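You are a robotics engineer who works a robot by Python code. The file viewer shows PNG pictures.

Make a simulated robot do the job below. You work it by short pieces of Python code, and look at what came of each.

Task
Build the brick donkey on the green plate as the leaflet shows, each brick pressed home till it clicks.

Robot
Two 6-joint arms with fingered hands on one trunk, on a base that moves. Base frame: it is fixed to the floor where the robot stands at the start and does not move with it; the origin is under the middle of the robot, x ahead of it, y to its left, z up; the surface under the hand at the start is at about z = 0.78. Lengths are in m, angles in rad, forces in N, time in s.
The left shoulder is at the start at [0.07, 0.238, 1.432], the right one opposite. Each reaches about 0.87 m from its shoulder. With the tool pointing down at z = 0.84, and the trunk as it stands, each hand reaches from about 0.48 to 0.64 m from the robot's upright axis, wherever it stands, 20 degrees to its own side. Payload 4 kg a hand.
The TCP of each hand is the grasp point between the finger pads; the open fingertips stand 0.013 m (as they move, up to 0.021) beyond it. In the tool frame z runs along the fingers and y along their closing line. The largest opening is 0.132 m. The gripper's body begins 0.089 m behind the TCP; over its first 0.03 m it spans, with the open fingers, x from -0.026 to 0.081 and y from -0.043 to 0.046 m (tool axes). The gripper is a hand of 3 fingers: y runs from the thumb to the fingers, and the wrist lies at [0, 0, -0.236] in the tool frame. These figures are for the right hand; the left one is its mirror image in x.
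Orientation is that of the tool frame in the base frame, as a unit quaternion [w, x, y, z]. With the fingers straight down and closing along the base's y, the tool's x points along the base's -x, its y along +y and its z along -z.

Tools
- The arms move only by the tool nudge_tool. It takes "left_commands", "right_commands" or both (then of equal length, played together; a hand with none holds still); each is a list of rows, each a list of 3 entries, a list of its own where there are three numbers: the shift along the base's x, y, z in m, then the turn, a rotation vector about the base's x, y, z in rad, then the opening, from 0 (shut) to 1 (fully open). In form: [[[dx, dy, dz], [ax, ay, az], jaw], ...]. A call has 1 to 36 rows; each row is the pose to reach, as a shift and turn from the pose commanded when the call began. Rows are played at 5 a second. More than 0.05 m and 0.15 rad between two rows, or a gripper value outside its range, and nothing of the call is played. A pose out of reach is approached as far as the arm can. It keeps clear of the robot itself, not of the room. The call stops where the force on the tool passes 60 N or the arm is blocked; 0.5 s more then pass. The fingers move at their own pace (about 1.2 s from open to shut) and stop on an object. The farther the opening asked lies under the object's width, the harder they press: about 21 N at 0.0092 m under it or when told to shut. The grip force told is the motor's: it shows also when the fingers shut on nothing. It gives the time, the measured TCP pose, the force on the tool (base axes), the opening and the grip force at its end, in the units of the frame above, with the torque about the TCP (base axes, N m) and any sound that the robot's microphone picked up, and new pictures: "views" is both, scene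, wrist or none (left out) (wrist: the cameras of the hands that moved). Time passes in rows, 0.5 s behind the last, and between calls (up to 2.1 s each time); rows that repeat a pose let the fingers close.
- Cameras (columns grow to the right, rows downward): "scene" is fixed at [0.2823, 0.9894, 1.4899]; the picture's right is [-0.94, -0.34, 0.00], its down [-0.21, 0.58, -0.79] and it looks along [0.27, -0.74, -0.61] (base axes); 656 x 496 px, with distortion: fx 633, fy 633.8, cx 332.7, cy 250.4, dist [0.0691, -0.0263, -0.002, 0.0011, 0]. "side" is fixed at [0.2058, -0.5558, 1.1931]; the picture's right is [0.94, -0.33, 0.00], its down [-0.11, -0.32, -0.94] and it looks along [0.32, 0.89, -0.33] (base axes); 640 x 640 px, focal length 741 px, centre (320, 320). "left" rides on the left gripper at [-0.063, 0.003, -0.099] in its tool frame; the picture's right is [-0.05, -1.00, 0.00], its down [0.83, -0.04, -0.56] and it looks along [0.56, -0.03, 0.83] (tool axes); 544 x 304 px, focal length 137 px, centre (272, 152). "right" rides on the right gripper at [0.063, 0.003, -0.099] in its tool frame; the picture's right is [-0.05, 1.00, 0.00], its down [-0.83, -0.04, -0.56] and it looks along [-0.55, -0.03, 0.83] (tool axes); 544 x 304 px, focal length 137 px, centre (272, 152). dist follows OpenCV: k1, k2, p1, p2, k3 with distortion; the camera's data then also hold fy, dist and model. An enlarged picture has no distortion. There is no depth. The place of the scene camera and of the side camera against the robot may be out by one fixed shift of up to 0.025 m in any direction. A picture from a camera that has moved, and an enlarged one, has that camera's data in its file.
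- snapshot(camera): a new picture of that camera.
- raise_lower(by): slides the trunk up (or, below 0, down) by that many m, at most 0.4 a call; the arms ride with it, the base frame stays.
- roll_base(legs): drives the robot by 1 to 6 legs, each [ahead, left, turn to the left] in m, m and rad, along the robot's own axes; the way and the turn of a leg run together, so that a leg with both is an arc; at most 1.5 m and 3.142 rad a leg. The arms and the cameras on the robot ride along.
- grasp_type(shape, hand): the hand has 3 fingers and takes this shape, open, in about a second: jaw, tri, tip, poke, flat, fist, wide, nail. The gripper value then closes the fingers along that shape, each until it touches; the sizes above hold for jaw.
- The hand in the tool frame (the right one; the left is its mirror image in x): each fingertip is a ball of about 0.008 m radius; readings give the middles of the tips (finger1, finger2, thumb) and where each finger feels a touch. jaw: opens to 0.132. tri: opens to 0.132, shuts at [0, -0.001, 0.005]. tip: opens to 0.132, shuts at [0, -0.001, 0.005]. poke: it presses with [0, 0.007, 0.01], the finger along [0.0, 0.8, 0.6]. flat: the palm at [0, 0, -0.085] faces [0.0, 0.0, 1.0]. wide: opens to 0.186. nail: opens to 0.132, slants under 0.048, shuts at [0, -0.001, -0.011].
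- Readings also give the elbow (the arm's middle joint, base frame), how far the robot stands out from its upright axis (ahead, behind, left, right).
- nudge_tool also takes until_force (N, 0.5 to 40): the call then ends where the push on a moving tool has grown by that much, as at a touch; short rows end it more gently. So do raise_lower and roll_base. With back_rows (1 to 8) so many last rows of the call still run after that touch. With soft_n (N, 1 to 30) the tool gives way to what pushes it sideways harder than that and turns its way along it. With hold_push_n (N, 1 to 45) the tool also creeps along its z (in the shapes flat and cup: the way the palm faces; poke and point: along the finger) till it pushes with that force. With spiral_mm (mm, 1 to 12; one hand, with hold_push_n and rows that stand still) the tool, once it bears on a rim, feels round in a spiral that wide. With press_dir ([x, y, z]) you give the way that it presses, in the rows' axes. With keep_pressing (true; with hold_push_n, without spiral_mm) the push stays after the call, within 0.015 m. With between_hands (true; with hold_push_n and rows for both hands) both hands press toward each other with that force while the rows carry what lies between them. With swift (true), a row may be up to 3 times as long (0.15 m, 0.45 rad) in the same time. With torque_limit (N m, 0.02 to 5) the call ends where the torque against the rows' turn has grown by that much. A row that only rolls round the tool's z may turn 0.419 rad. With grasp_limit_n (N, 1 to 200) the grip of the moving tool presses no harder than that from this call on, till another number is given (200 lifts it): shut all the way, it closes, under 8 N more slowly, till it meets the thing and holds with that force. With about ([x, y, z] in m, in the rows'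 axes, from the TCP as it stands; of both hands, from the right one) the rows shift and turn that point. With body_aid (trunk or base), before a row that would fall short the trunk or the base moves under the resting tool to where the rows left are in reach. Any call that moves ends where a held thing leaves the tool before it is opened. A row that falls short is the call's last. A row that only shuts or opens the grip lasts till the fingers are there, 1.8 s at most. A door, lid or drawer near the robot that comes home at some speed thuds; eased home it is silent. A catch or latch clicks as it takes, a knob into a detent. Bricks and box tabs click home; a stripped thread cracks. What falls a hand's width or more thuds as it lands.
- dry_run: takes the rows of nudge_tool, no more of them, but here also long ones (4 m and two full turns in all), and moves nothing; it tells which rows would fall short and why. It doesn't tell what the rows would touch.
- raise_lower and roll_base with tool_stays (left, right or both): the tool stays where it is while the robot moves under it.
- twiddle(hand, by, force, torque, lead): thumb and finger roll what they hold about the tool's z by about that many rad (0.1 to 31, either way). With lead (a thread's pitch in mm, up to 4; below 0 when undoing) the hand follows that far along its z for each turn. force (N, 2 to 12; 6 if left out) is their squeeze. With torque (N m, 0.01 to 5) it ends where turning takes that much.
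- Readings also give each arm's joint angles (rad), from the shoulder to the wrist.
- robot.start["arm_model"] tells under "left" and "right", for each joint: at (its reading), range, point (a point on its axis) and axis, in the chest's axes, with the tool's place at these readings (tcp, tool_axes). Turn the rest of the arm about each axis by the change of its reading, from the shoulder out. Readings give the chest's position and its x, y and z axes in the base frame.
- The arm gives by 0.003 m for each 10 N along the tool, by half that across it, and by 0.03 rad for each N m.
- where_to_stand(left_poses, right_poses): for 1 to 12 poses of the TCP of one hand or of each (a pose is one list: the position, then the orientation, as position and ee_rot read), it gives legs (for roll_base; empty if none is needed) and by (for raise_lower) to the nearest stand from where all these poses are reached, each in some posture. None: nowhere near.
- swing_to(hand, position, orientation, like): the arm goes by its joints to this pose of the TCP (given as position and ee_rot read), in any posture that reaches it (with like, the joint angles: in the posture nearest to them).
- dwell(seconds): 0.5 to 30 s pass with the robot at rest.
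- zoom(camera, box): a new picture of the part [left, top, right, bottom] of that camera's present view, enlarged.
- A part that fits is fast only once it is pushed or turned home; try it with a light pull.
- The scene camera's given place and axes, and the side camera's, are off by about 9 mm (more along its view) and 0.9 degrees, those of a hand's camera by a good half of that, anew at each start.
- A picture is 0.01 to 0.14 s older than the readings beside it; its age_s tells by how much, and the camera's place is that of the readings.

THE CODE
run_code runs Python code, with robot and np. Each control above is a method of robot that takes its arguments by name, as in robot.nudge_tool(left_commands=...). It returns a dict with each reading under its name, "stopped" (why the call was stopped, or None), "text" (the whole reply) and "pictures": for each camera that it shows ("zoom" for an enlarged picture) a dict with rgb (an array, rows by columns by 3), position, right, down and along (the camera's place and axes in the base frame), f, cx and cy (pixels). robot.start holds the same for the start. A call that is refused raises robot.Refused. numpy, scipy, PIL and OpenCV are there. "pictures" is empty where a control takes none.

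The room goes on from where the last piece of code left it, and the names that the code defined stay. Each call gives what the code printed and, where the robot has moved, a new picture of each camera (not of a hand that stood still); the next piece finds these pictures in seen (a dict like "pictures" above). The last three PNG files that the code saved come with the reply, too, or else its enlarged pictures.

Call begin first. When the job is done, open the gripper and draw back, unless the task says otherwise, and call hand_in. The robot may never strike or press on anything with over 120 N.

Request:
begin()

```text
The code runs in /workdir/runs/start0.
t: 0.0
left_position: [0.3426, 0.4175, 1.0105]
left_ee_rot: [0.004, -0.001, 1.0, 0.0]
left_wrist_force: [0.5, -0.6, -0.5]
left_ft_torque: [-0.03, -0.01, -0.01]
left_finger_gap: 0.1317
left_grip_force: 0.0
left_shape: jaw
left_fingertips: [[-0.0124, 0.0739, 0.0055], [0.0125, 0.0737, 0.0058], [0.0004, -0.0752, 0.0037]]
left_joint angles: [-0.347, 1.121, 0.0, 2.131, 0.995, -1.501, 2.077]
left_elbow: [0.0483, 0.5253, 1.2904]
right_position: [0.6286, 0.0113, 0.98]
right_ee_rot: [-0.001, 0.001, 1.0, -0.001]
right_wrist_force: [0.7, 0.0, 0.3]
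right_ft_torque: [-0.01, -0.03, -0.03]
right_finger_gap: 0.1317
right_grip_force: 0.0
right_shape: jaw
right_fingertips: [[0.0122, 0.0737, 0.0053], [-0.0122, 0.074, 0.0048], [0.0001, -0.0749, 0.004]]
right_joint angles: [1.159, -0.368, 0.0, 0.079, -0.138, -1.26, -1.187]
right_elbow: [0.357, -0.1241, 1.3419]
trunk travel left (down, up): [-0.877, 0.063]
robot x, y, heading: [0.0003, 0.0013, 0.003]
stands out: [0.676, 0.235, 0.626, 0.286]
chest position: [0.0039, 0.0222, 1.4326]
chest axes: [[1.0, 0.0, -0.0025], [0.0, 0.9999, -0.0159], [0.0025, 0.0159, 0.9999]]
at 0 s; pictures: scene, right, left, side
```

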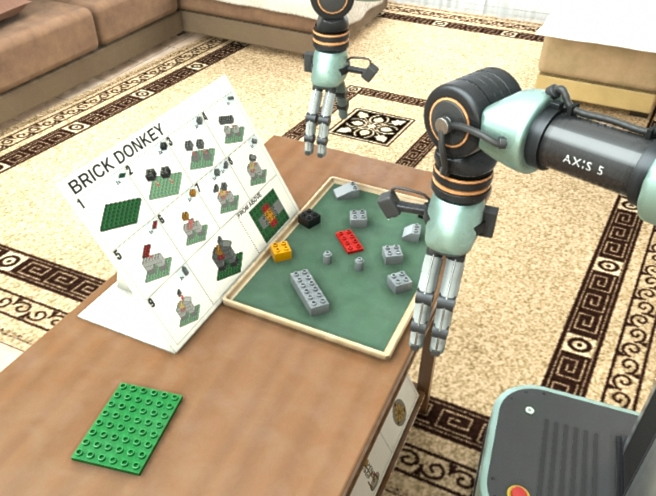

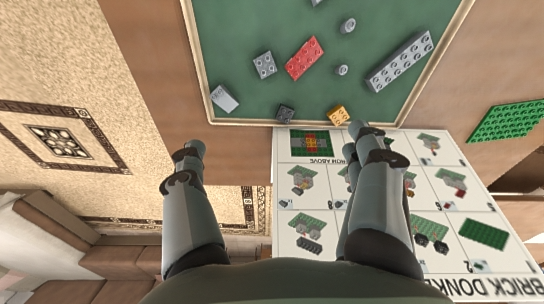

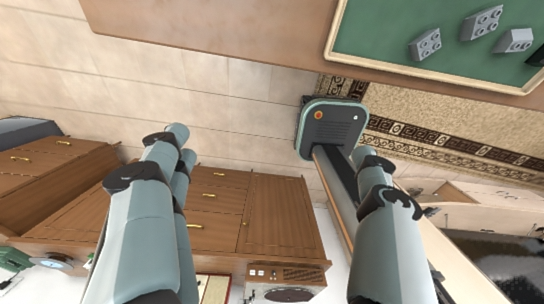

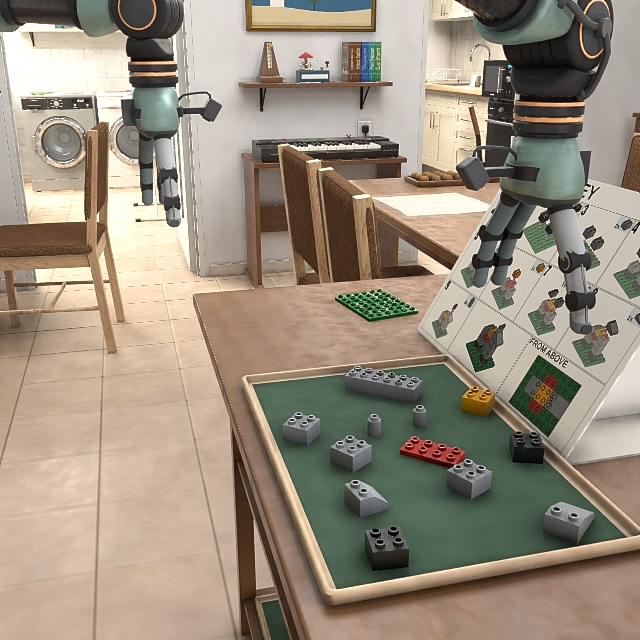

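```python
import numpy as np
from PIL import Image
print(robot.start.keys())
for k,v in robot.start['pictures'].items():
    print(k,{a:(b if a!='rgb' else b.shape) for a,b in v.items()})
r=robot.zoom(camera='scene',box=[50,70,310,360])
print(r['text'])
Image.fromarray(r['pictures']['zoom']['rgb']).save('z1.png')
print({a:(b if a!='rgb' else b.shape) for a,b in r['pictures']['zoom'].items()})
print(robot.start['arm_model'])
```

```text
dict_keys(['stopped', 'text', 't', 'left_position', 'left_ee_rot', 'left_wrist_force', 'left_ft_torque', 'left_finger_gap', 'left_grip_force', 'left_shape', 'left_fingertips', 'left_joint angles', 'left_elbow', 'right_position', 'right_ee_rot', 'right_wrist_force', 'right_ft_torque', 'right_finger_gap', 'right_grip_force', 'right_shape', 'right_fingertips', 'right_joint angles', 'right_elbow', 'trunk travel left (down, up)', 'robot x, y, heading', 'stands out', 'chest position', 'chest axes', 'pictures', 'arm_model'])
scene {'position': array([0.2823, 0.9894, 1.4899]), 'right': array([-0.94  , -0.3411,  0.    ]), 'down': array([-0.2095,  0.5774, -0.7891]), 'along': array([ 0.2692, -0.7418, -0.6142]), 'f': 633.0, 'cx': 332.7, 'cy': 250.4, 'fy': 633.8, 'dist': array([ 0.0691, -0.0263, -0.002 ,  0.0011,  0.    ]), 'model': 'radial', 'age_s': 0.059, 'rgb': (496, 656, 3)}
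right {'position': array([0.5657, 0.0143, 1.0792]), 'right': array([ 0.0539,  0.9985, -0.0016]), 'down': array([ 0.8314, -0.044 ,  0.5539]), 'along': array([ 0.553 , -0.0313, -0.8326]), 'f': 136.9, 'cx': 272.0, 'cy': 152.0, 'age_s': 0.045, 'rgb': (304, 544, 3)}
left {'position': array([0.4055, 0.42  , 1.1102]), 'right': array([ 0.0562, -0.9984, -0.0018]), 'down': array([-0.8336, -0.048 ,  0.5503]), 'along': array([-0.5495, -0.0294, -0.835 ]), 'f': 136.9, 'cx': 272.0, 'cy': 152.0, 'age_s': 0.02, 'rgb': (304, 544, 3)}
side {'position': array([ 0.2058, -0.5558,  1.1931]), 'right': array([ 0.9424, -0.3345,  0.    ]), 'down': array([-0.1118, -0.315 , -0.9425]), 'along': array([ 0.3153,  0.8882, -0.3343]), 'f': 741.4, 'cx': 320.0, 'cy': 320.0, 'age_s': 0.101, 'rgb': (640, 640, 3)}
1.74 times; it has an f, cx and cy of its own
{'position': array([0.2823, 0.9894, 1.4899]), 'right': array([-0.94  , -0.3411,  0.    ]), 'down': array([-0.2095,  0.5774, -0.7891]), 'along': array([ 0.2692, -0.7418, -0.6142]), 'f': 1101.7, 'cx': 571.7, 'cy': 311.3, 'age_s': 0.059, 'rgb': (502, 656, 3)}
{'left': {'at': [-0.34662, 1.1205, 0.0, 2.13157, 0.99466, -1.50133, 2.07659], 'range': [[-1.15192, 2.96706], [-0.40143, 2.56563], [0.0, 0.0], [0.03491, 2.51327], [-2.86234, 2.86234], [-2.00713, 2.00713], [-3.00197, 3.00197]], 'point': [[0.0664, 0.1451, 0.0007], [0.0664, 0.2149, 0.0018], [0.0523, 0.3021, -0.0362], [0.0475, 0.5057, -0.135], [0.1471, 0.4805, -0.158], [0.3349, 0.3781, -0.1741], [0.3355, 0.3799, -0.2291]], 'axis': [[0.0, -0.9999, -0.0159], [0.9414, 0.0054, -0.3373], [0.0, 0.0, 0.0], [-0.3037, -0.4217, -0.8543], [-0.8753, 0.4777, 0.0754], [-0.481, -0.876, -0.0341], [-0.0112, -0.0328, 0.9994]], 'slides': [False, False, False, False, False, False, False], 'tcp': [0.3375, 0.3858, -0.4104], 'tool_axes':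 [[-0.9999, -0.0035, -0.0113], [-0.0039, 0.9995, 0.0327], [0.0112, 0.0328, -0.9994]]}, 'right': {'at': [1.1589, -0.36809, 0.0, 0.07941, -0.13771, -1.2596, -1.18717], 'range': [[-1.15192, 2.96706], [-0.40143, 2.56563], [0.0, 0.0], [0.03491, 2.51327], [-2.86234, 2.86234], [-2.00713, 2.00713], [-3.00197, 3.00197]], 'point': [[0.0664, -0.1906, -0.0046], [0.0664, -0.2604, -0.0057], [0.1487, -0.2252, -0.0409], [0.3527, -0.1436, -0.0955], [0.4322, -0.1056, -0.1531], [0.622, -0.0277, -0.2157], [0.6222, -0.026, -0.2707]], 'axis': [[0.0, -0.9999, -0.0159], [-0.3981, 0.0146, -0.9172], [0.0, 0.0, 0.0], [0.3301, -0.9306, -0.158], [0.8848, 0.3634, -0.2917], [0.3721, -0.9278, -0.027], [0.0039, 0.0306, -0.9995]], 'slides': [False, False, False, False, False, False, False], 'tcp': [0.6229, -0.0204, -0.452], 'tool_axes': [[-1.0, 0.0025, -0.0038], [0.0023, 0.9995, 0.0306], [0.0039, 0.0306, -0.9995]]}}
at 0 s; pictures: z1.png
```

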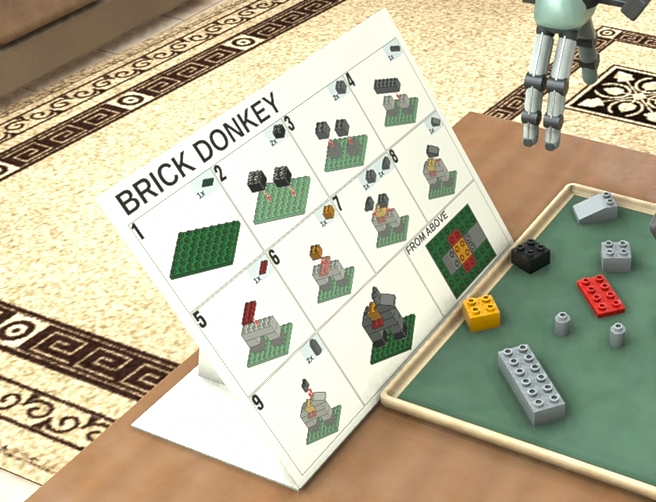

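```python
def Z(cam,box,name=None):
    r=robot.zoom(camera=cam,box=[int(b) for b in box])
    p=r['pictures']['zoom']
    if name: Image.fromarray(p['rgb']).save(name)
    return p
Z('scene',[90,155,200,238],'z1.png')
Z('scene',[160,100,270,183],'z2.png')
Z('scene',[105,205,215,288],'z3.png')
```

```text
at 0 s; pictures: z1.png, z2.png, z3.png
```

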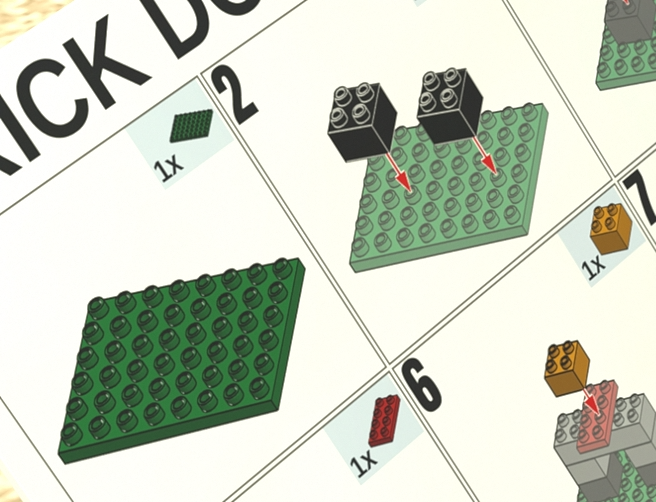

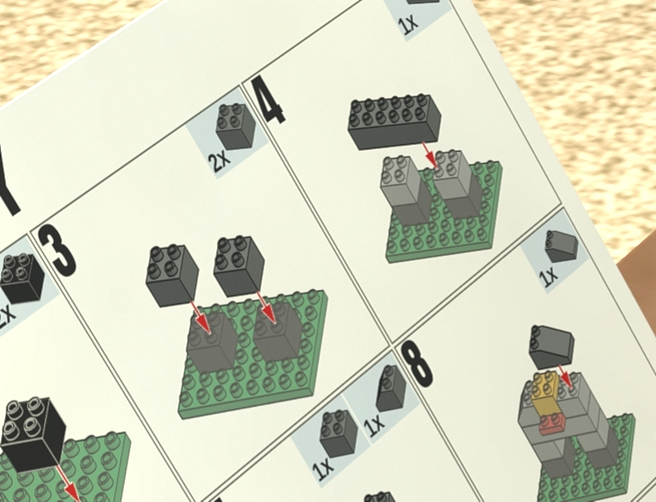

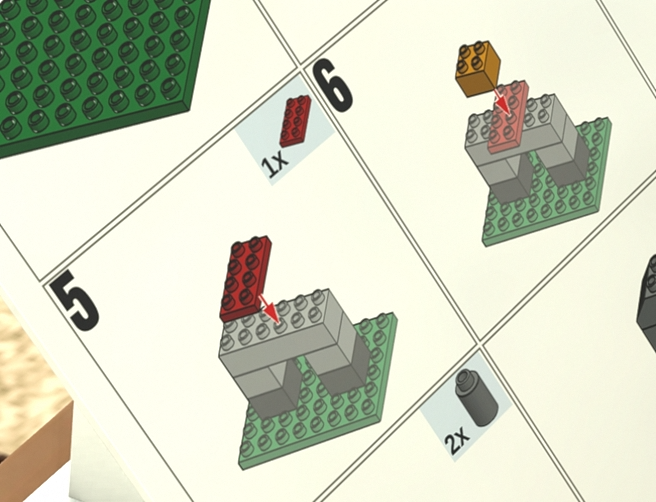

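```python
Z('scene',[180,145,290,228],'z1.png')
Z('scene',[150,245,260,328],'z2.png')
Z('scene',[200,185,310,268],'z3.png')
```

```text
at 0 s; pictures: z1.png, z2.png, z3.png
```

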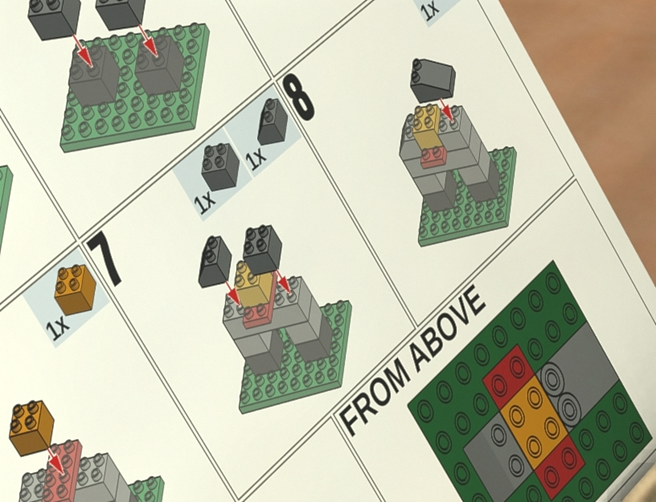

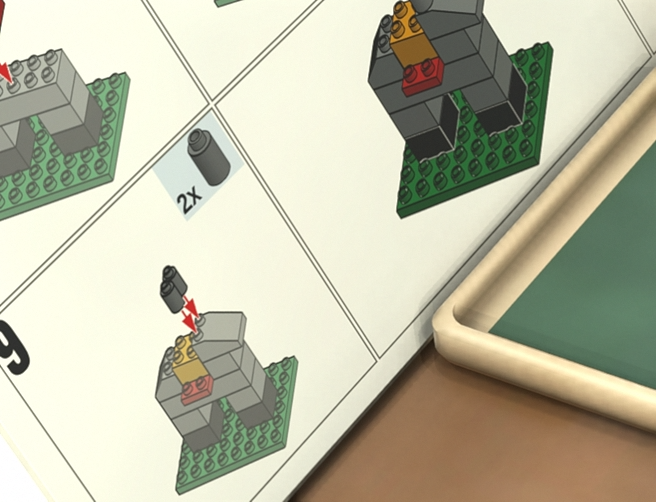

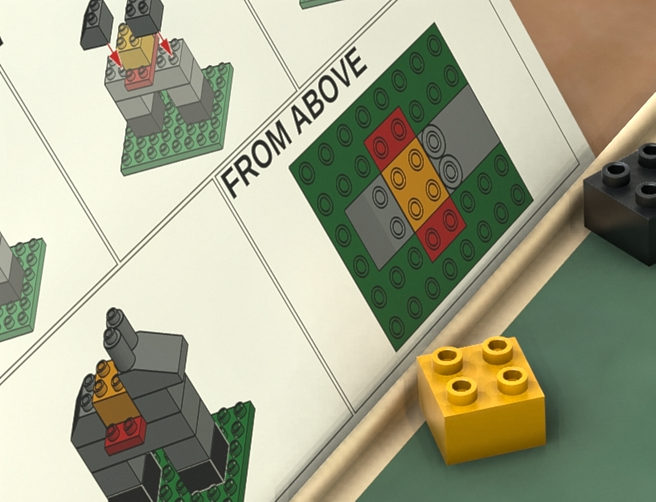

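```python
import cv2
def ray(p,u,v):
    d=p['along']+p['right']*(u-p['cx'])/p['f']+p['down']*(v-p['cy'])/p.get('fy',p['f'])
    return d/np.linalg.norm(d)
def proj(p,X):
    X=np.asarray(X,float)
    d=X-p['position']
    z=d@p['along']
    x=d@p['right']/z;y=d@p['down']/z
    if 'dist' in p:
        k1,k2,p1,p2,k3=p['dist'];r2=x*x+y*y
        s=1+k1*r2+k2*r2**2+k3*r2**3
        x,y=x*s+2*p1*x*y+p2*(r2+2*x*x), y*s+p1*(r2+2*y*y)+2*p2*x*y
    return np.stack([p['cx']+p['f']*x,p['cy']+p.get('fy',p['f'])*y],-1)
def onz(p,u,v,z):
    d=ray(p,u,v);t=(z-p['position'][2])/d[2]
    return p['position']+t*d
tiles=[]
for x in range(50,300,85):
    for y in range(65,360,65):
        tiles.append(Z('scene',[x,y,x+109,y+82]))
z1=Z('scene',[50,70,310,360])
# normalized coords of leaflet corners
cs=[(98,197),(387,10),(514,243),(300,489)]
cn=np.array([[(u-z1['cx'])/z1['f'],(v-z1['cy'])/z1['f']] for u,v in cs],np.float32)
W,H=2000,1600
Hm=cv2.getPerspectiveTransform(np.array([[0,0],[W,0],[W,H],[0,H]],np.float32),cn)
uu,vv=np.meshgrid(np.arange(W),np.arange(H))
q=np.stack([uu,vv,np.ones_like(uu)],-1)@Hm.T
q=q[...,:2]/q[...,2:]
out=np.zeros((H,W,3),np.uint8);best=np.full((H,W),-1e9)
for t in tiles:
    mu=(q[...,0]*t['f']+t['cx']).astype(np.float32);mv=(q[...,1]*t['f']+t['cy']).astype(np.float32)
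    h,w=t['rgb'].shape[:2]
    m=np.minimum(np.minimum(mu,w-mu),np.minimum(mv,h-mv))
    im=cv2.remap(t['rgb'],mu-0.5,mv-0.5,cv2.INTER_CUBIC)
    s=m>best
    out[s]=im[s];best[s]=m[s]
leaf=out
Image.fromarray(leaf).save('leaf.png')
Image.fromarray(leaf[200:1100,:1050]).save('z1.png')
Image.fromarray(leaf[200:1100,950:]).save('z2.png')
Image.fromarray(leaf[1050:,:]).save('z3.png')
```

```text
at 0 s; pictures: z1.png, z2.png, z3.png
```

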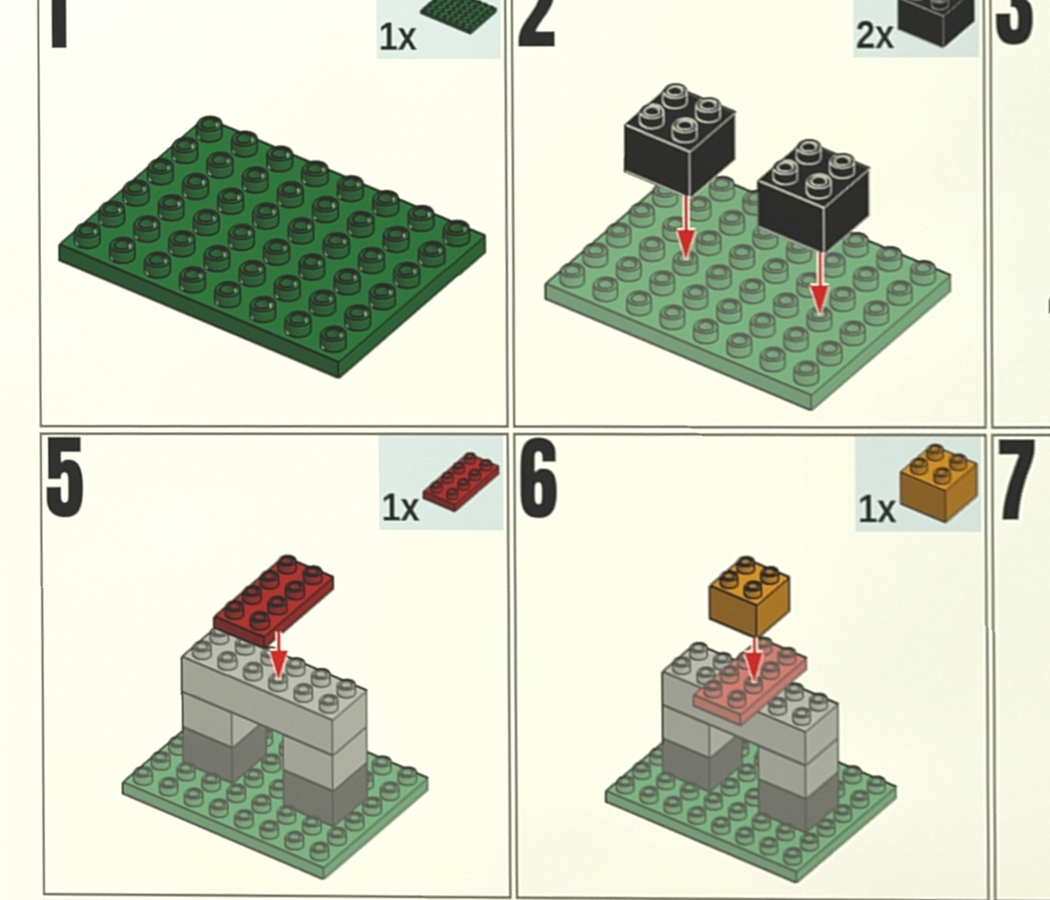

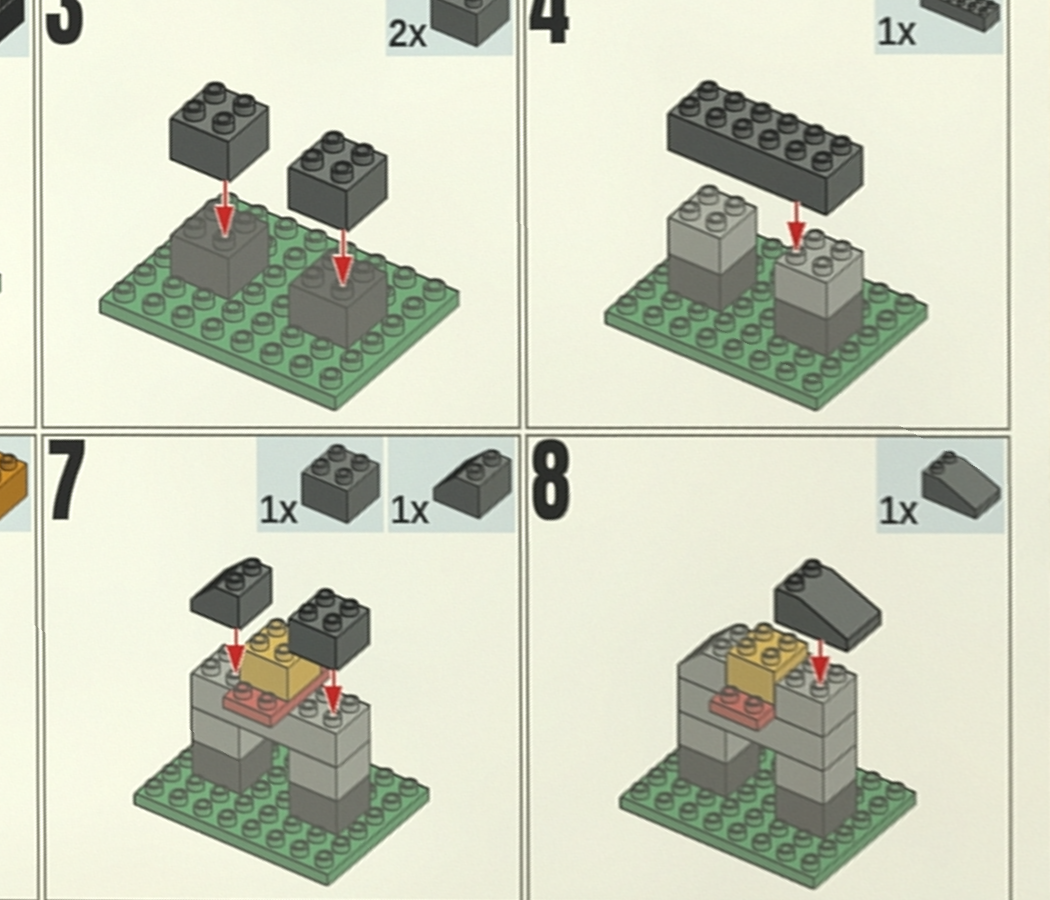

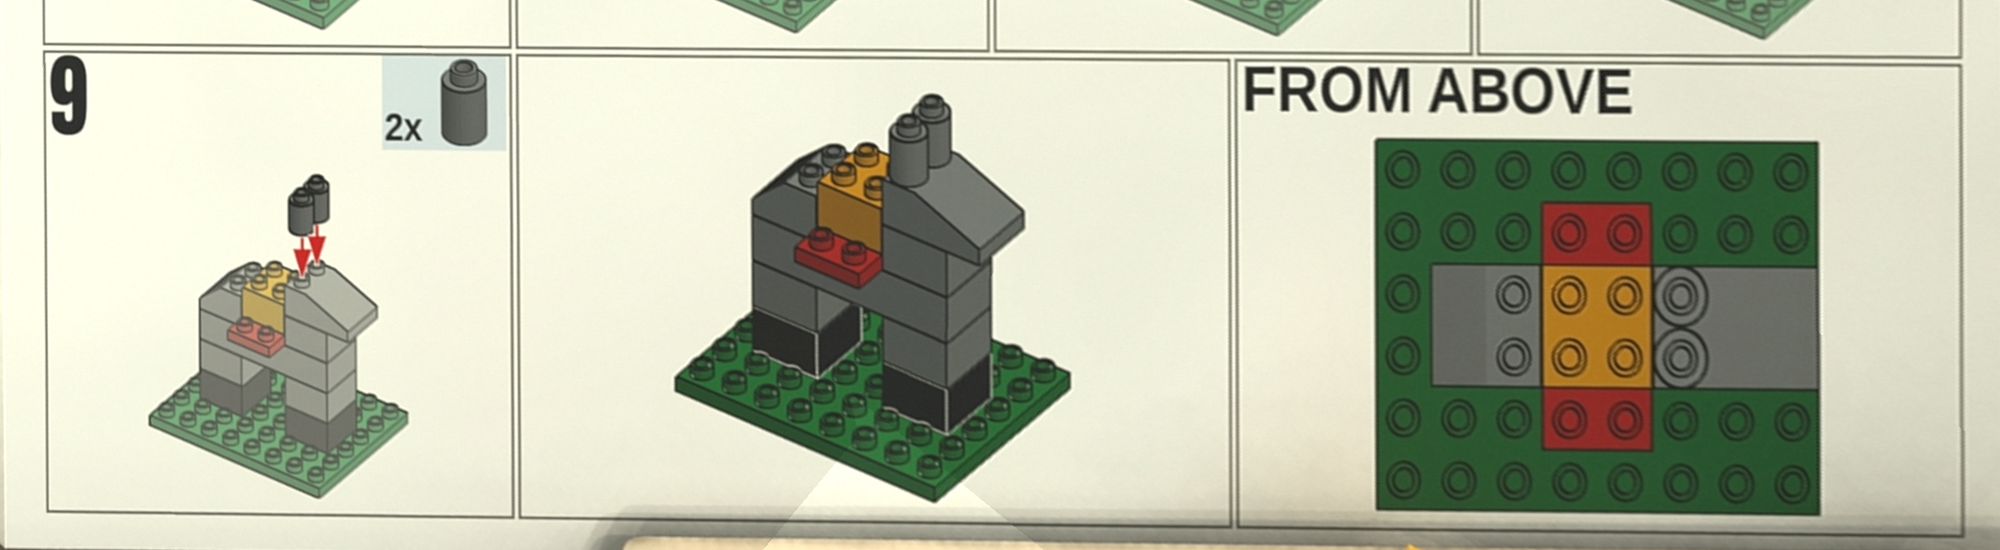

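```python
a=Z('scene',[255,170,435,330],'z1.png')
b=Z('side',[260,340,620,600],'z2.png')
c=Z('scene',[60,370,200,480],'z3.png')
for p in (a,b,c): print(p['f'],p['cx'],p['cy'],p['rgb'].shape)
```

```text
1989.9 289.4 251.8 (502, 656, 3)
1318.0 106.7 71.1 (640, 640, 3)
2908.7 1249.8 -543.5 (502, 656, 3)
at 0 s; pictures: z1.png, z2.png, z3.png
```

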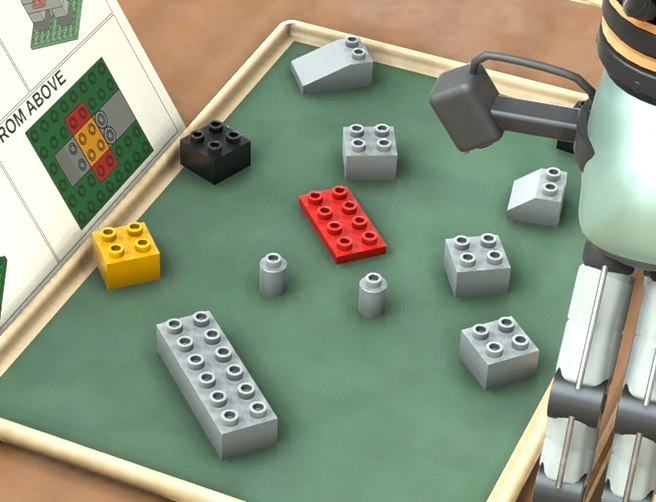

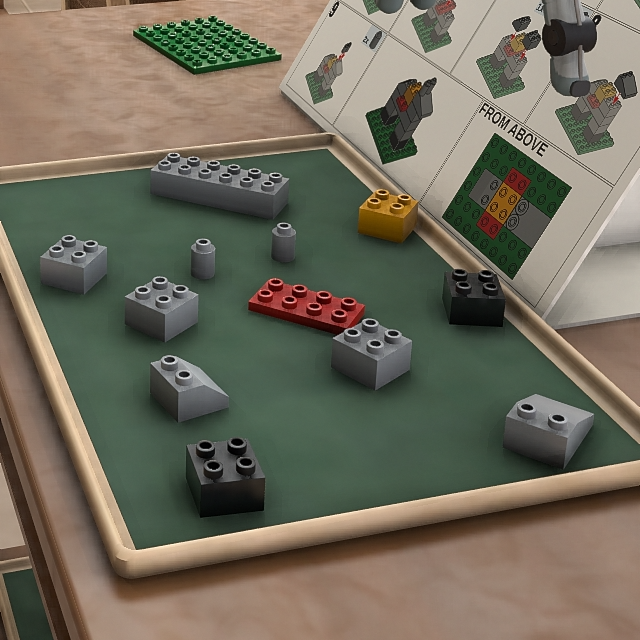

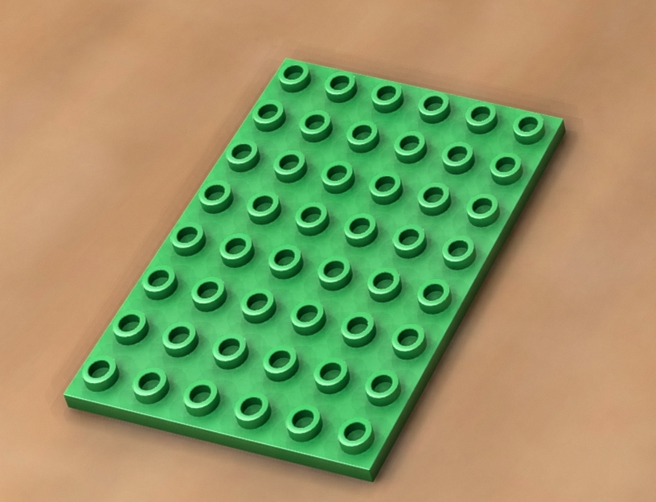

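```python
def tri(obs):
    A=np.zeros((3,3));B=np.zeros(3)
    for p,u,v in obs:
        d=ray(p,u,v);M=np.eye(3)-np.outer(d,d);A+=M;B+=M@p['position']
    X=np.linalg.solve(A,B)
    return X,[np.linalg.norm((np.eye(3)-np.outer(ray(p,u,v),ray(p,u,v)))@(X-p['position'])) for p,u,v in obs]
np.set_printoptions(precision=4,suppress=True,linewidth=160)
for n,(s1,s2) in dict(yellow=((125,238),(388,202)),black1=((215,135),(474,281)),r1=((273,258),(284,226)),r2=((372,278),(203,243)),g1=((369,136),(372,335)),g2=((478,249),(162,290)),g3=((501,335),(73,249)),long=((216,365),(222,170)),red=((341,217),(307,298)),sl2=((552,180),(177,367)),sl3=((355,47),(543,413))).items():
    print(n,tri([(a,*s1),(b,*s2)]), onz(a,*s1,0.805),onz(b,*s2,0.805))
for uv in [(293,73),(528,125),(355,433),(99,371)]: print(onz(c,*uv,0.79))
print(tri([(c,564,120),(b,194,68)]),tri([(c,286,58),(b,281,56)]),tri([(c,373,470),(b,134,33)]),tri([(c,65,395),(b,215,19)]))
sc=robot.start['pictures']['scene']
print('tray',[onz(a,290,22,0.79),onz(sc,388,354,0.79),onz(sc,224,299,0.79)], onz(b,125,563,0.79))
print('leaflet',onz(z1,300,489,0.78),onz(z1,132,425,0.78))
print('table',onz(robot.start['pictures']['side'],194,295,0.78),onz(sc,273,138,0.78),onz(sc,0,375,0.78),onz(sc,345,490,0.78))
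```

```text
yellow (array([0.6768, 0.1738, 0.7967]), [np.float64(0.0019039875617152292), np.float64(0.0019039875617154133)]) [0.6742 0.182  0.805 ] [0.6641 0.1566 0.805 ]
black1 (array([0.6681, 0.0574, 0.7951]), [np.float64(0.001415145253039134), np.float64(0.0014151452530390086)]) [0.6642 0.0693 0.805 ] [0.6546 0.0409 0.805 ]
r1 (array([0.5903, 0.1631, 0.7972]), [np.float64(0.0022041920728008797), np.float64(0.002204192072800915)]) [0.5892 0.1706 0.805 ] [0.5798 0.1472 0.805 ]
r2 (array([0.5311, 0.1608, 0.7963]), [np.float64(0.0036126520861271684), np.float64(0.003612652086127308)]) [0.5317 0.1688 0.805 ] [0.5195 0.1425 0.805 ]
g1 (array([0.5782, 0.025 , 0.7935]), [np.float64(0.0027326256647196507), np.float64(0.002732625664719674)]) [0.5761 0.0384 0.805 ] [0.5639 0.0065 0.805 ]
g2 (array([0.483 , 0.1132, 0.7948]), [np.float64(0.003694386850949182), np.float64(0.0036943868509490916)]) [0.4838 0.1237 0.805 ] [0.4717 0.094  0.805 ]
g3 (array([0.4494, 0.183 , 0.7954]), [np.float64(0.005001474783722368), np.float64(0.005001474783722279)]) [0.4521 0.1915 0.805 ] [0.438  0.1625 0.805 ]
long (array([0.5872, 0.2597, 0.7983]), [np.float64(0.0013841110964113515), np.float64(0.0013841110964111496)]) [0.5857 0.2658 0.805 ] [0.5789 0.2446 0.805 ]
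red (array([0.5727, 0.0943, 0.7819]), [np.float64(0.002446894187490545), np.float64(0.002446894187491117)]) [0.5658 0.1216 0.805 ] [0.5491 0.0563 0.805 ]
sl2 (array([0.4598, 0.0316, 0.7934]), [np.float64(0.004046885207420768), np.float64(0.00404688520742061)]) [0.4609 0.045  0.805 ] [0.4479 0.0127 0.805 ]
sl3 (array([ 0.6215, -0.0733,  0.7921]), [np.float64(0.0008599740708800623), np.float64(0.000859974070879865)]) [ 0.6161 -0.0546  0.805 ] [ 0.607  -0.0893  0.805 ]
[0.7606 0.5351 0.79  ]
[0.682 0.528 0.79 ]
[0.6708 0.6367 0.79  ]
[0.7492 0.6442 0.79  ]
(array([0.6754, 0.5182, 0.7823]), [np.float64(0.0014198577774444015), np.float64(0.0014198577774442178)]) (array([0.7703, 0.5259, 0.7812]), [np.float64(0.0016227893115200239), np.float64(0.0016227893115200382)]) (array([0.6622, 0.6413, 0.7813]), [np.float64(0.00207897009120985), np.float64(0.002078970091209794)]) (array([0.756 , 0.6512, 0.7833]), [np.float64(0.0014144131730200005), np.float64(0.0014144131730200779)])
tray [array([ 0.6745, -0.0925,  0.79  ]), array([0.4262, 0.3516, 0.79  ]), array([0.7123, 0.3266, 0.79  ])] [ 0.3742 -0.1057  0.79  ]
leaflet [0.7296 0.4489 0.78  ] [0.9178 0.4321 0.78  ]
table [0.4228 0.7492 0.78  ] [ 0.8736 -0.2261  0.78  ] [0.9486 0.5751 0.78  ] [0.4159 0.577  0.78  ]
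at 0 s; pictures: none, as the robot has not moved
```

```python
from scipy.spatial.transform import Rotation as Rot
from scipy.optimize import least_squares
AM=robot.start['arm_model']
def fk(side,q,full=False):
    m=AM[side];R=np.eye(3);t=np.zeros(3);pts=[]
    for i in range(7):
        ax=np.array(m['axis'][i]);p=np.array(m['point'][i])
        pts.append(R@p+t)
        if np.linalg.norm(ax)<0.5: continue
        Ri=Rot.from_rotvec(ax/np.linalg.norm(ax)*(q[i]-m['at'][i])).as_matrix()
        t=t+R@(p-Ri@p);R=R@Ri
    P=R@np.array(m['tcp'])+t;A=R@np.array(m['tool_axes']).T
    return (P,A,np.array(pts)) if full else (P,A)
for s in ('left','right'):
    print(s,fk(s,[0]*7,True))
def Rdown(yaw):
    return Rot.from_euler('z',yaw).as_matrix()@np.diag([-1.,1,-1])
def quat(R):
    x,y,z,w=Rot.from_matrix(R).as_quat();return [float(w),float(x),float(y),float(z)]
for hand in ('left','right'):
    r=robot.where_to_stand(**{hand+'_poses':[[0.716,0.585,0.81]+quat(Rdown(0)),[0.716,0.585,0.95]+quat(Rdown(0))]})
    print(r['text'])
    r=robot.where_to_stand(**{hand+'_poses':[[0.716,0.585,0.81]+quat(Rdown(0)),[0.716,0.585,0.95]+quat(Rdown(0)),[0.668,0.057,0.8]+quat(Rdown(0)),[0.42,-0.06,0.8]+quat(Rdown(0))]})
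    print(r['text'])
Z('scene',[400,300,656,496],'z1.png');
```

```text
left (array([ 0.0687,  0.2288, -0.8705]), array([[-0.0001,  1.    ,  0.0026],
       [ 0.9998,  0.0001,  0.0159],
       [ 0.0159,  0.0026, -0.9999]]), array([[ 0.0664,  0.1451,  0.0007],
       [ 0.0664,  0.2149,  0.0018],
       [ 0.0667,  0.2165, -0.0943],
       [ 0.0971,  0.22  , -0.3186],
       [ 0.0675,  0.2216, -0.4196],
       [ 0.0681,  0.2251, -0.6341],
       [ 0.0683,  0.2259, -0.6891]]))
right (array([ 0.0686, -0.2466, -0.8781]), array([[-0.    ,  1.    ,  0.0024],
       [ 0.9999,  0.0001,  0.0158],
       [ 0.0158,  0.0024, -0.9998]]), array([[ 0.0664, -0.1906, -0.0046],
       [ 0.0664, -0.2604, -0.0057],
       [ 0.0666, -0.2588, -0.1019],
       [ 0.0971, -0.2553, -0.3262],
       [ 0.0675, -0.2537, -0.4272],
       [ 0.068 , -0.2503, -0.6417],
       [ 0.0681, -0.2494, -0.6967]]))
legs: [[0.15, 0.15, 0.0], [0.0, 0.0, -0.262]]
by: -0.3
legs: None
by: None
legs: [[0.075, 0.375, 0.0], [0.0, 0.0, 1.047]]
by: -0.2
legs: None
by: None
at 0 s; pictures: scene, side, z1.png
```

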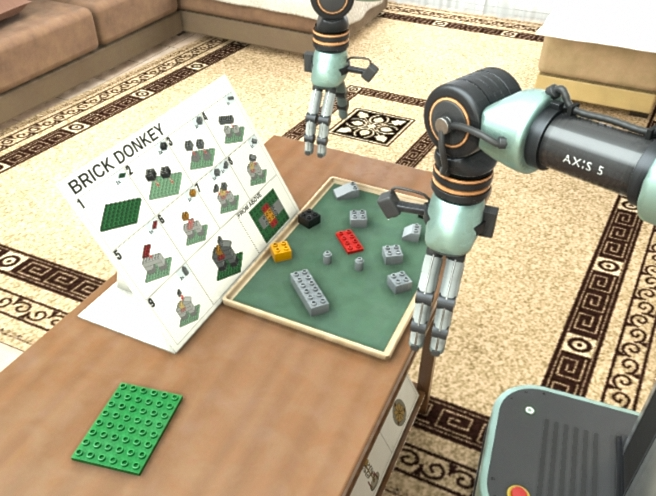

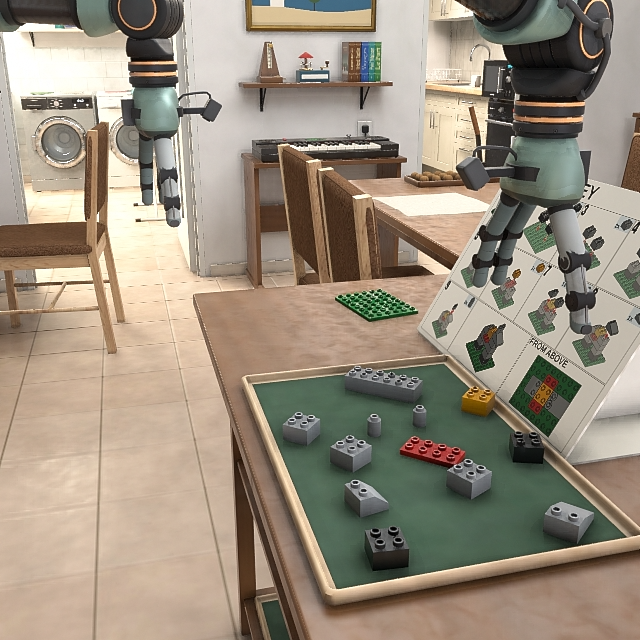

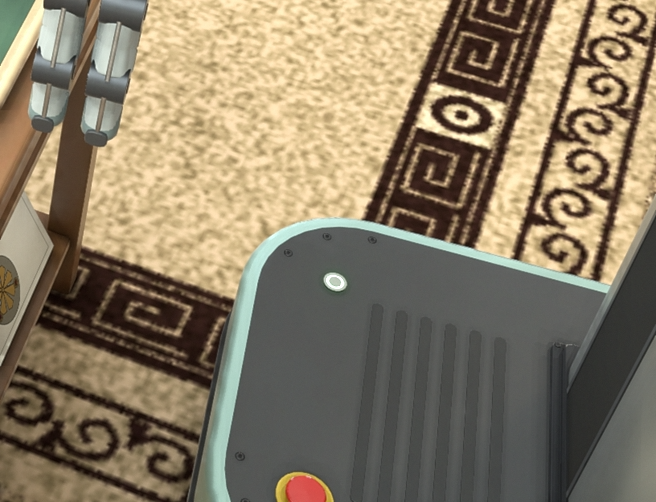

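```python
IDX=[0,1,3,4,5,6]
def ik(side,P,R,q0):
    m=AM[side];rg=np.array(m['range'])[IDX]
    def f(x):
        q=np.zeros(7);q[IDX]=x;p,A=fk(side,q)
        return np.r_[p-P,0.2*Rot.from_matrix(A@R.T).as_rotvec()]
    s=least_squares(f,np.clip(np.array(q0)[IDX],rg[:,0]+1e-3,rg[:,1]-1e-3),bounds=(rg[:,0],rg[:,1]))
    q=np.zeros(7);q[IDX]=s.x
    return q,np.linalg.norm(s.fun)
def chest(bx,by,h,dz):
    Rz=Rot.from_euler('z',h).as_matrix()
    C=np.array(robot.start['chest axes']).T
    return np.array([bx,by,0])+Rz@np.array(robot.start['chest position'])+[0,0,dz],Rz@C
print(onz(b,205,447,0.8),onz(b,238,443,0.8))
for stand in [(0.11,0.1,-0.07,-0.28),(0.10,0.15,-0.15,-0.28)]:
    cp,C=chest(*stand);print(stand)
    for n,P,yaw in [('plate',(0.716,0.585,0.8),-85),('plate',(0.712,0.62,0.95),-85),('plate',(0.712,0.585,0.85),95),('plate',(0.712,0.585,0.85),5),('plate',(0.712,0.585,0.85),-175),('y',(0.677,0.174,0.8),-170),('b1',(0.668,0.057,0.8),-170),('b2',(0.42,-0.07,0.8),-90),('sl3',(0.62,-0.073,0.8),-90),('g3',(0.45,0.183,0.8),-90)]:
        q,e=ik('left',C.T@(np.array(P)-cp),C.T@Rdown(np.radians(yaw)),[1.2,0.5,0,1,0,-1.5,2.0 if yaw>0 else 0])
        print(n,yaw,q,round(e,4))
for z in (0.2,0.25,0.3): print(onz(sc,482,470,z),onz(sc,520,388,z))
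print(onz(sc,425,390,0),onz(sc,428,372,0.15))
```

```text
[ 0.4363 -0.0517  0.8   ] [ 0.4531 -0.0542  0.8   ]
(0.11, 0.1, -0.07, -0.28)
plate -85 [ 0.7792  0.5886  0.      0.9816  0.4208 -1.8291 -0.1674] 0.0
plate -85 [ 1.1784  0.6332  0.      0.7518  0.2629 -2.0071 -0.3299] 0.0189
plate 95 [ 0.8187  0.6178  0.      1.0684  0.4403 -1.9519  2.9938] 0.0
plate 5 [ 0.819   0.6177  0.      1.0679  0.44   -1.9517  1.4227] 0.0
plate -175 [ 0.8187  0.6177  0.      1.0685  0.4403 -1.9519 -1.7185] 0.0
y -170 [ 0.5849 -0.3338  0.      1.4465 -0.3222 -2.0071 -1.2855] 0.0088
b1 -170 [ 0.7849 -0.4014  0.      1.0586 -0.1529 -1.9492 -1.0772] 0.0402
b2 -90 [ 0.1063 -0.4014  0.      1.7171  0.3811 -2.0071  0.2891] 0.2111
sl3 -90 [ 1.2954 -0.4014  0.      0.0349  0.2926 -1.5076  0.4244] 0.1132
g3 -90 [-0.2315 -0.4014  0.      2.3972 -0.169  -2.0071 -0.1351] 0.0747
(0.1, 0.15, -0.15, -0.28)
plate -85 [ 0.6519  0.6455  0.      1.1604  0.5256 -1.8786 -0.0173] 0.0
plate -85 [ 0.7533  0.8649  0.      1.3176  0.7655 -2.0071  0.0291] 0.0315
plate 95 [ 0.7958  0.6411  0.      1.09    0.4644 -2.0071  3.002 ] 0.0207
plate 5 [ 0.6996  0.6799  0.      1.2356  0.5561 -1.996   1.5791] 0.0
plate -175 [ 0.6994  0.6799  0.      1.2361  0.5564 -1.9962 -1.5621] 0.0
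y -170 [ 0.6149 -0.3276  0.      1.4029 -0.3038 -2.0071 -1.1892] 0.0057
b1 -170 [ 0.8477 -0.4014  0.      0.9501 -0.1515 -1.896  -0.9745] 0.0346
b2 -90 [ 0.3957 -0.4014  0.      1.3261  0.3794 -2.0071  0.4835] 0.2113
sl3 -90 [ 1.3062 -0.4014  0.      0.0349  0.2862 -1.4543  0.4967] 0.1053
g3 -90 [-0.1953 -0.4014  0.      2.3445 -0.1227 -2.0071 -0.0151] 0.0844
[0.2458 0.0852 0.2   ] [ 0.1929 -0.1886  0.2   ]
[0.2472 0.1203 0.25  ] [ 0.1964 -0.1429  0.25  ]
[0.2487 0.1553 0.3   ] [ 0.1999 -0.0973  0.3   ]
[ 0.4449 -0.2667  0.    ] [ 0.4354 -0.2049  0.15  ]
at 0 s; pictures: none, as the robot has not moved
```

```python
for dz in (-0.1,-0.16,-0.22):
    cp,C=chest(0,0,0,dz);print('dz',dz)
    xs=np.arange(0.30,0.72,0.03)
    print('      '+' '.join('%3d'%round(x*100) for x in xs))
    for y in np.arange(0.66,-0.05,-0.06):
        row=[]
        for x in xs:
            s=''
            for z in (0.79,0.88,0.95):
                q,e=ik('left',C.T@(np.array([x,y,z])-cp),C.T@Rdown(np.radians(-90)),[0.6,0.2,0,1,0,-1.5,0])
                s+='#' if e<5e-4 else '.'
            row.append(s)
        print('%5.2f '%y+' '.join(row))
```

```text
dz -0.1
       30  33  36  39  42  45  48  51  54  57  60  63  66  69
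 0.66 #.. ##. ##. ### ### .## .## ..# ... ... ... ... ... ...
 0.60 #.. #.. ##. ### ### ### ### .## .## ..# ... ... ... ...
 0.54 #.. #.. ##. ### ### ### ### ### ### .## ..# ... ... ...
 0.48 #.. ##. ##. ### ### ### ### ### ### ### .## ..# ... ...
 0.42 #.. ##. ### ### ### ### ### ### ### ### ### .## ..# ...
 0.36 ##. ### ### ### ##. ##. ##. ##. ### ### ### .## .## ...
 0.30 ### ##. ##. ##. ##. ##. ##. ##. ##. ### ### .## .## ..#
 0.24 ##. ##. #.. ##. ##. ##. ##. ##. ##. ### ### ### .## ..#
 0.18 #.. ##. ##. ##. ##. ##. ##. ##. ##. ### ### .## .## ..#
 0.12 ... ... ... #.. #.. #.. ##. ##. ### ### ### .## .## ...
 0.06 ... ... ... ... ... ... ... #.. #.. ##. ### .## ..# ...
 0.00 ... ... ... ... ... ... ... ... ... #.. ... ... ... ...
dz -0.16
       30  33  36  39  42  45  48  51  54  57  60  63  66  69
 0.66 #.. #.. #.. ### ### ### ### .## ..# ... ... ... ... ...
 0.60 ... #.. #.. ##. ### ### ### ### .## .## ... ... ... ...
 0.54 ... #.. #.. ##. ### ### ### ### ### ### .## ... ... ...
 0.48 ... #.. #.. ##. ### ### ### ##. ### ### ### .## ... ...
 0.42 #.. #.. ##. ### ### ##. ##. ##. ##. ##. ### ### .## ...
 0.36 ##. ##. ### ##. ##. #.. #.. #.. ##. ##. ##. ### .## ..#
 0.30 ##. #.. #.. #.. #.. #.. #.. #.. #.. ##. ##. ### .## ..#
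 0.24 #.. #.. #.. #.. #.. #.. #.. #.. #.. ##. ##. ### ### .##
 0.18 #.. #.. #.. #.. #.. #.. #.. #.. #.. ##. ##. ### .## ..#
 0.12 ... ... ... ... ... #.. #.. #.. ##. ##. ##. ### .## ..#
 0.06 ... ... ... ... ... ... ... ... #.. #.. ### ### .## ...
 0.00 ... ... ... ... ... ... ... ... ... ... #.. ... ... ...
dz -0.22
       30  33  36  39  42  45  48  51  54  57  60  63  66  69
 0.66 ... ... #.. ##. ### ### ### ### .## ... ... ... ... ...
 0.60 ... ... #.. #.. ### ### ### ### ### .## ... ... ... ...
 0.54 ... ... ... #.. ### ### ##. ##. ##. ### ### ..# ... ...
 0.48 ... ... #.. #.. ### ##. ##. ##. ##. ##. ##. ### ..# ...
 0.42 ... #.. #.. ### ##. #.. #.. #.. #.. #.. ##. ##. .## ...
 0.36 #.. #.. ### #.. #.. #.. #.. #.. #.. #.. #.. ##. ### .##
 0.30 #.. #.. ... ... ... ... ... #.. #.. #.. #.. ##. ### .##
 0.24 ... ... ... ... ... ... ... #.. #.. #.. #.. ##. ##. .##
 0.18 ... ... ... ... ... ... ... #.. #.. #.. #.. ##. ### .##
 0.12 ... ... ... ... ... ... #.. #.. #.. #.. #.. ##. ### .##
 0.06 ... ... ... ... ... ... ... ... ... #.. ##. ##. .## ...
 0.00 ... ... ... ... ... ... ... ... ... ... ... #.. ..# ...
at 0 s; pictures: none, as the robot has not moved
```

```python
S={'r':robot.start}
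def upd(r):
    S['r']=r;return r
def pose(hand='left',r=None):
    r=r or S['r'];w,x,y,z=r[hand+'_ee_rot']
    return np.array(r[hand+'_position']),Rot.from_quat([x,y,z,w]).as_matrix()
def brief(r=None):
    r=r or S['r'];p,R=pose('left',r)
    print('t',r['t'],'stop',r['stopped'],'p',p,'yaw %.2f'%np.degrees(np.arctan2(-R[1,0],-R[0,0])),'zax',R[:,2],'F',r['left_wrist_force'],'T',r['left_ft_torque'],'gap',r['left_finger_gap'],'grip',r['left_grip_force'])
r=upd(robot.swing_to(hand='right',position=[0.36,-0.42,1.0],orientation=quat(Rdown(0))))
print(r['text'])
qp=[-0.15,0.15,0,0.35,0,0,0]
P,A=fk('right',qp);cp=np.array(r['chest position']);C=np.array(r['chest axes']).T
print(cp+C@P)
r=upd(robot.swing_to(hand='right',position=(cp+C@P).tolist(),orientation=quat(C@A),like=qp))
print(r['text'])
```

```text
t: 5.3
left_position: [0.343, 0.4174, 1.0107]
left_ee_rot: [0.004, -0.002, 1.0, 0.0]
left_wrist_force: [0.9, 0.2, -0.6]
left_ft_torque: [0.01, 0.01, 0.0]
left_finger_gap: 0.1317
left_grip_force: 0.1
left_shape: jaw
left_fingertips: [[-0.0124, 0.0739, 0.0055], [0.0125, 0.0737, 0.0058], [0.0004, -0.0752, 0.0037]]
left_joint angles: [-0.34, 1.112, 0.0, 2.121, 0.993, -1.503, 2.066]
left_elbow: [0.0534, 0.5234, 1.2891]
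right_position: [0.36, -0.4196, 1.0007]
right_ee_rot: [-0.001, 0.001, 1.0, 0.0]
right_wrist_force: [0.0, -0.3, -0.3]
right_ft_torque: [0.0, 0.02, -0.04]
right_finger_gap: 0.1317
right_grip_force: 0.2
right_shape: jaw
right_fingertips: [[0.0122, 0.0737, 0.0053], [-0.0122, 0.074, 0.0048], [0.0001, -0.0749, 0.004]]
right_joint angles: [-0.281, 1.045, 0.0, 1.951, 1.0, -1.487, -1.241]
right_elbow: [0.0566, -0.5152, 1.2718]
trunk travel left (down, up): [-0.877, 0.063]
robot x, y, heading: [0.0003, 0.0013, 0.003]
stands out: [0.429, 0.235, 0.623, 0.573]
chest position: [0.002, 0.02, 1.4329]
chest axes: [[1.0, 0.0, -0.0013], [0.0, 0.9999, -0.0143], [0.0013, 0.0143, 0.9999]]
[ 0.1329 -0.366   0.5719]
t: 9.4
left_position: [0.3429, 0.4173, 1.0107]
left_ee_rot: [0.004, -0.002, 1.0, 0.0]
left_wrist_force: [0.4, -0.5, -0.1]
left_ft_torque: [0.02, -0.02, -0.02]
left_finger_gap: 0.1317
left_grip_force: 0.2
left_shape: jaw
left_fingertips: [[-0.0124, 0.0739, 0.0055], [0.0125, 0.0737, 0.0058], [0.0004, -0.0752, 0.0037]]
left_joint angles: [-0.337, 1.11, 0.0, 2.124, 0.991, -1.51, 2.068]
left_elbow: [0.0508, 0.5231, 1.2861]
right_position: [0.1323, -0.3676, 0.5785]
right_ee_rot: [0.128, 0.689, 0.713, 0.01]
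right_wrist_force: [0.0, -0.1, 0.2]
right_ft_torque: [-0.03, 0.03, -0.03]
right_finger_gap: 0.1318
right_grip_force: 0.1
right_shape: jaw
right_fingertips: [[0.0122, 0.0737, 0.0053], [-0.0122, 0.074, 0.0048], [0.0001, -0.0749, 0.004]]
right_joint angles: [-0.045, 0.164, 0.0, 0.136, -0.105, 0.108, 0.098]
right_elbow: [0.0862, -0.2902, 1.1173]
trunk travel left (down, up): [-0.877, 0.063]
robot x, y, heading: [0.0003, 0.0013, 0.003]
stands out: [0.429, 0.235, 0.623, 0.386]
chest position: [0.0008, 0.0216, 1.4328]
chest axes: [[1.0, 0.0, -0.001], [0.0, 0.9999, -0.015], [0.001, 0.015, 0.9999]]
at 9 s; pictures: scene, right, side
```

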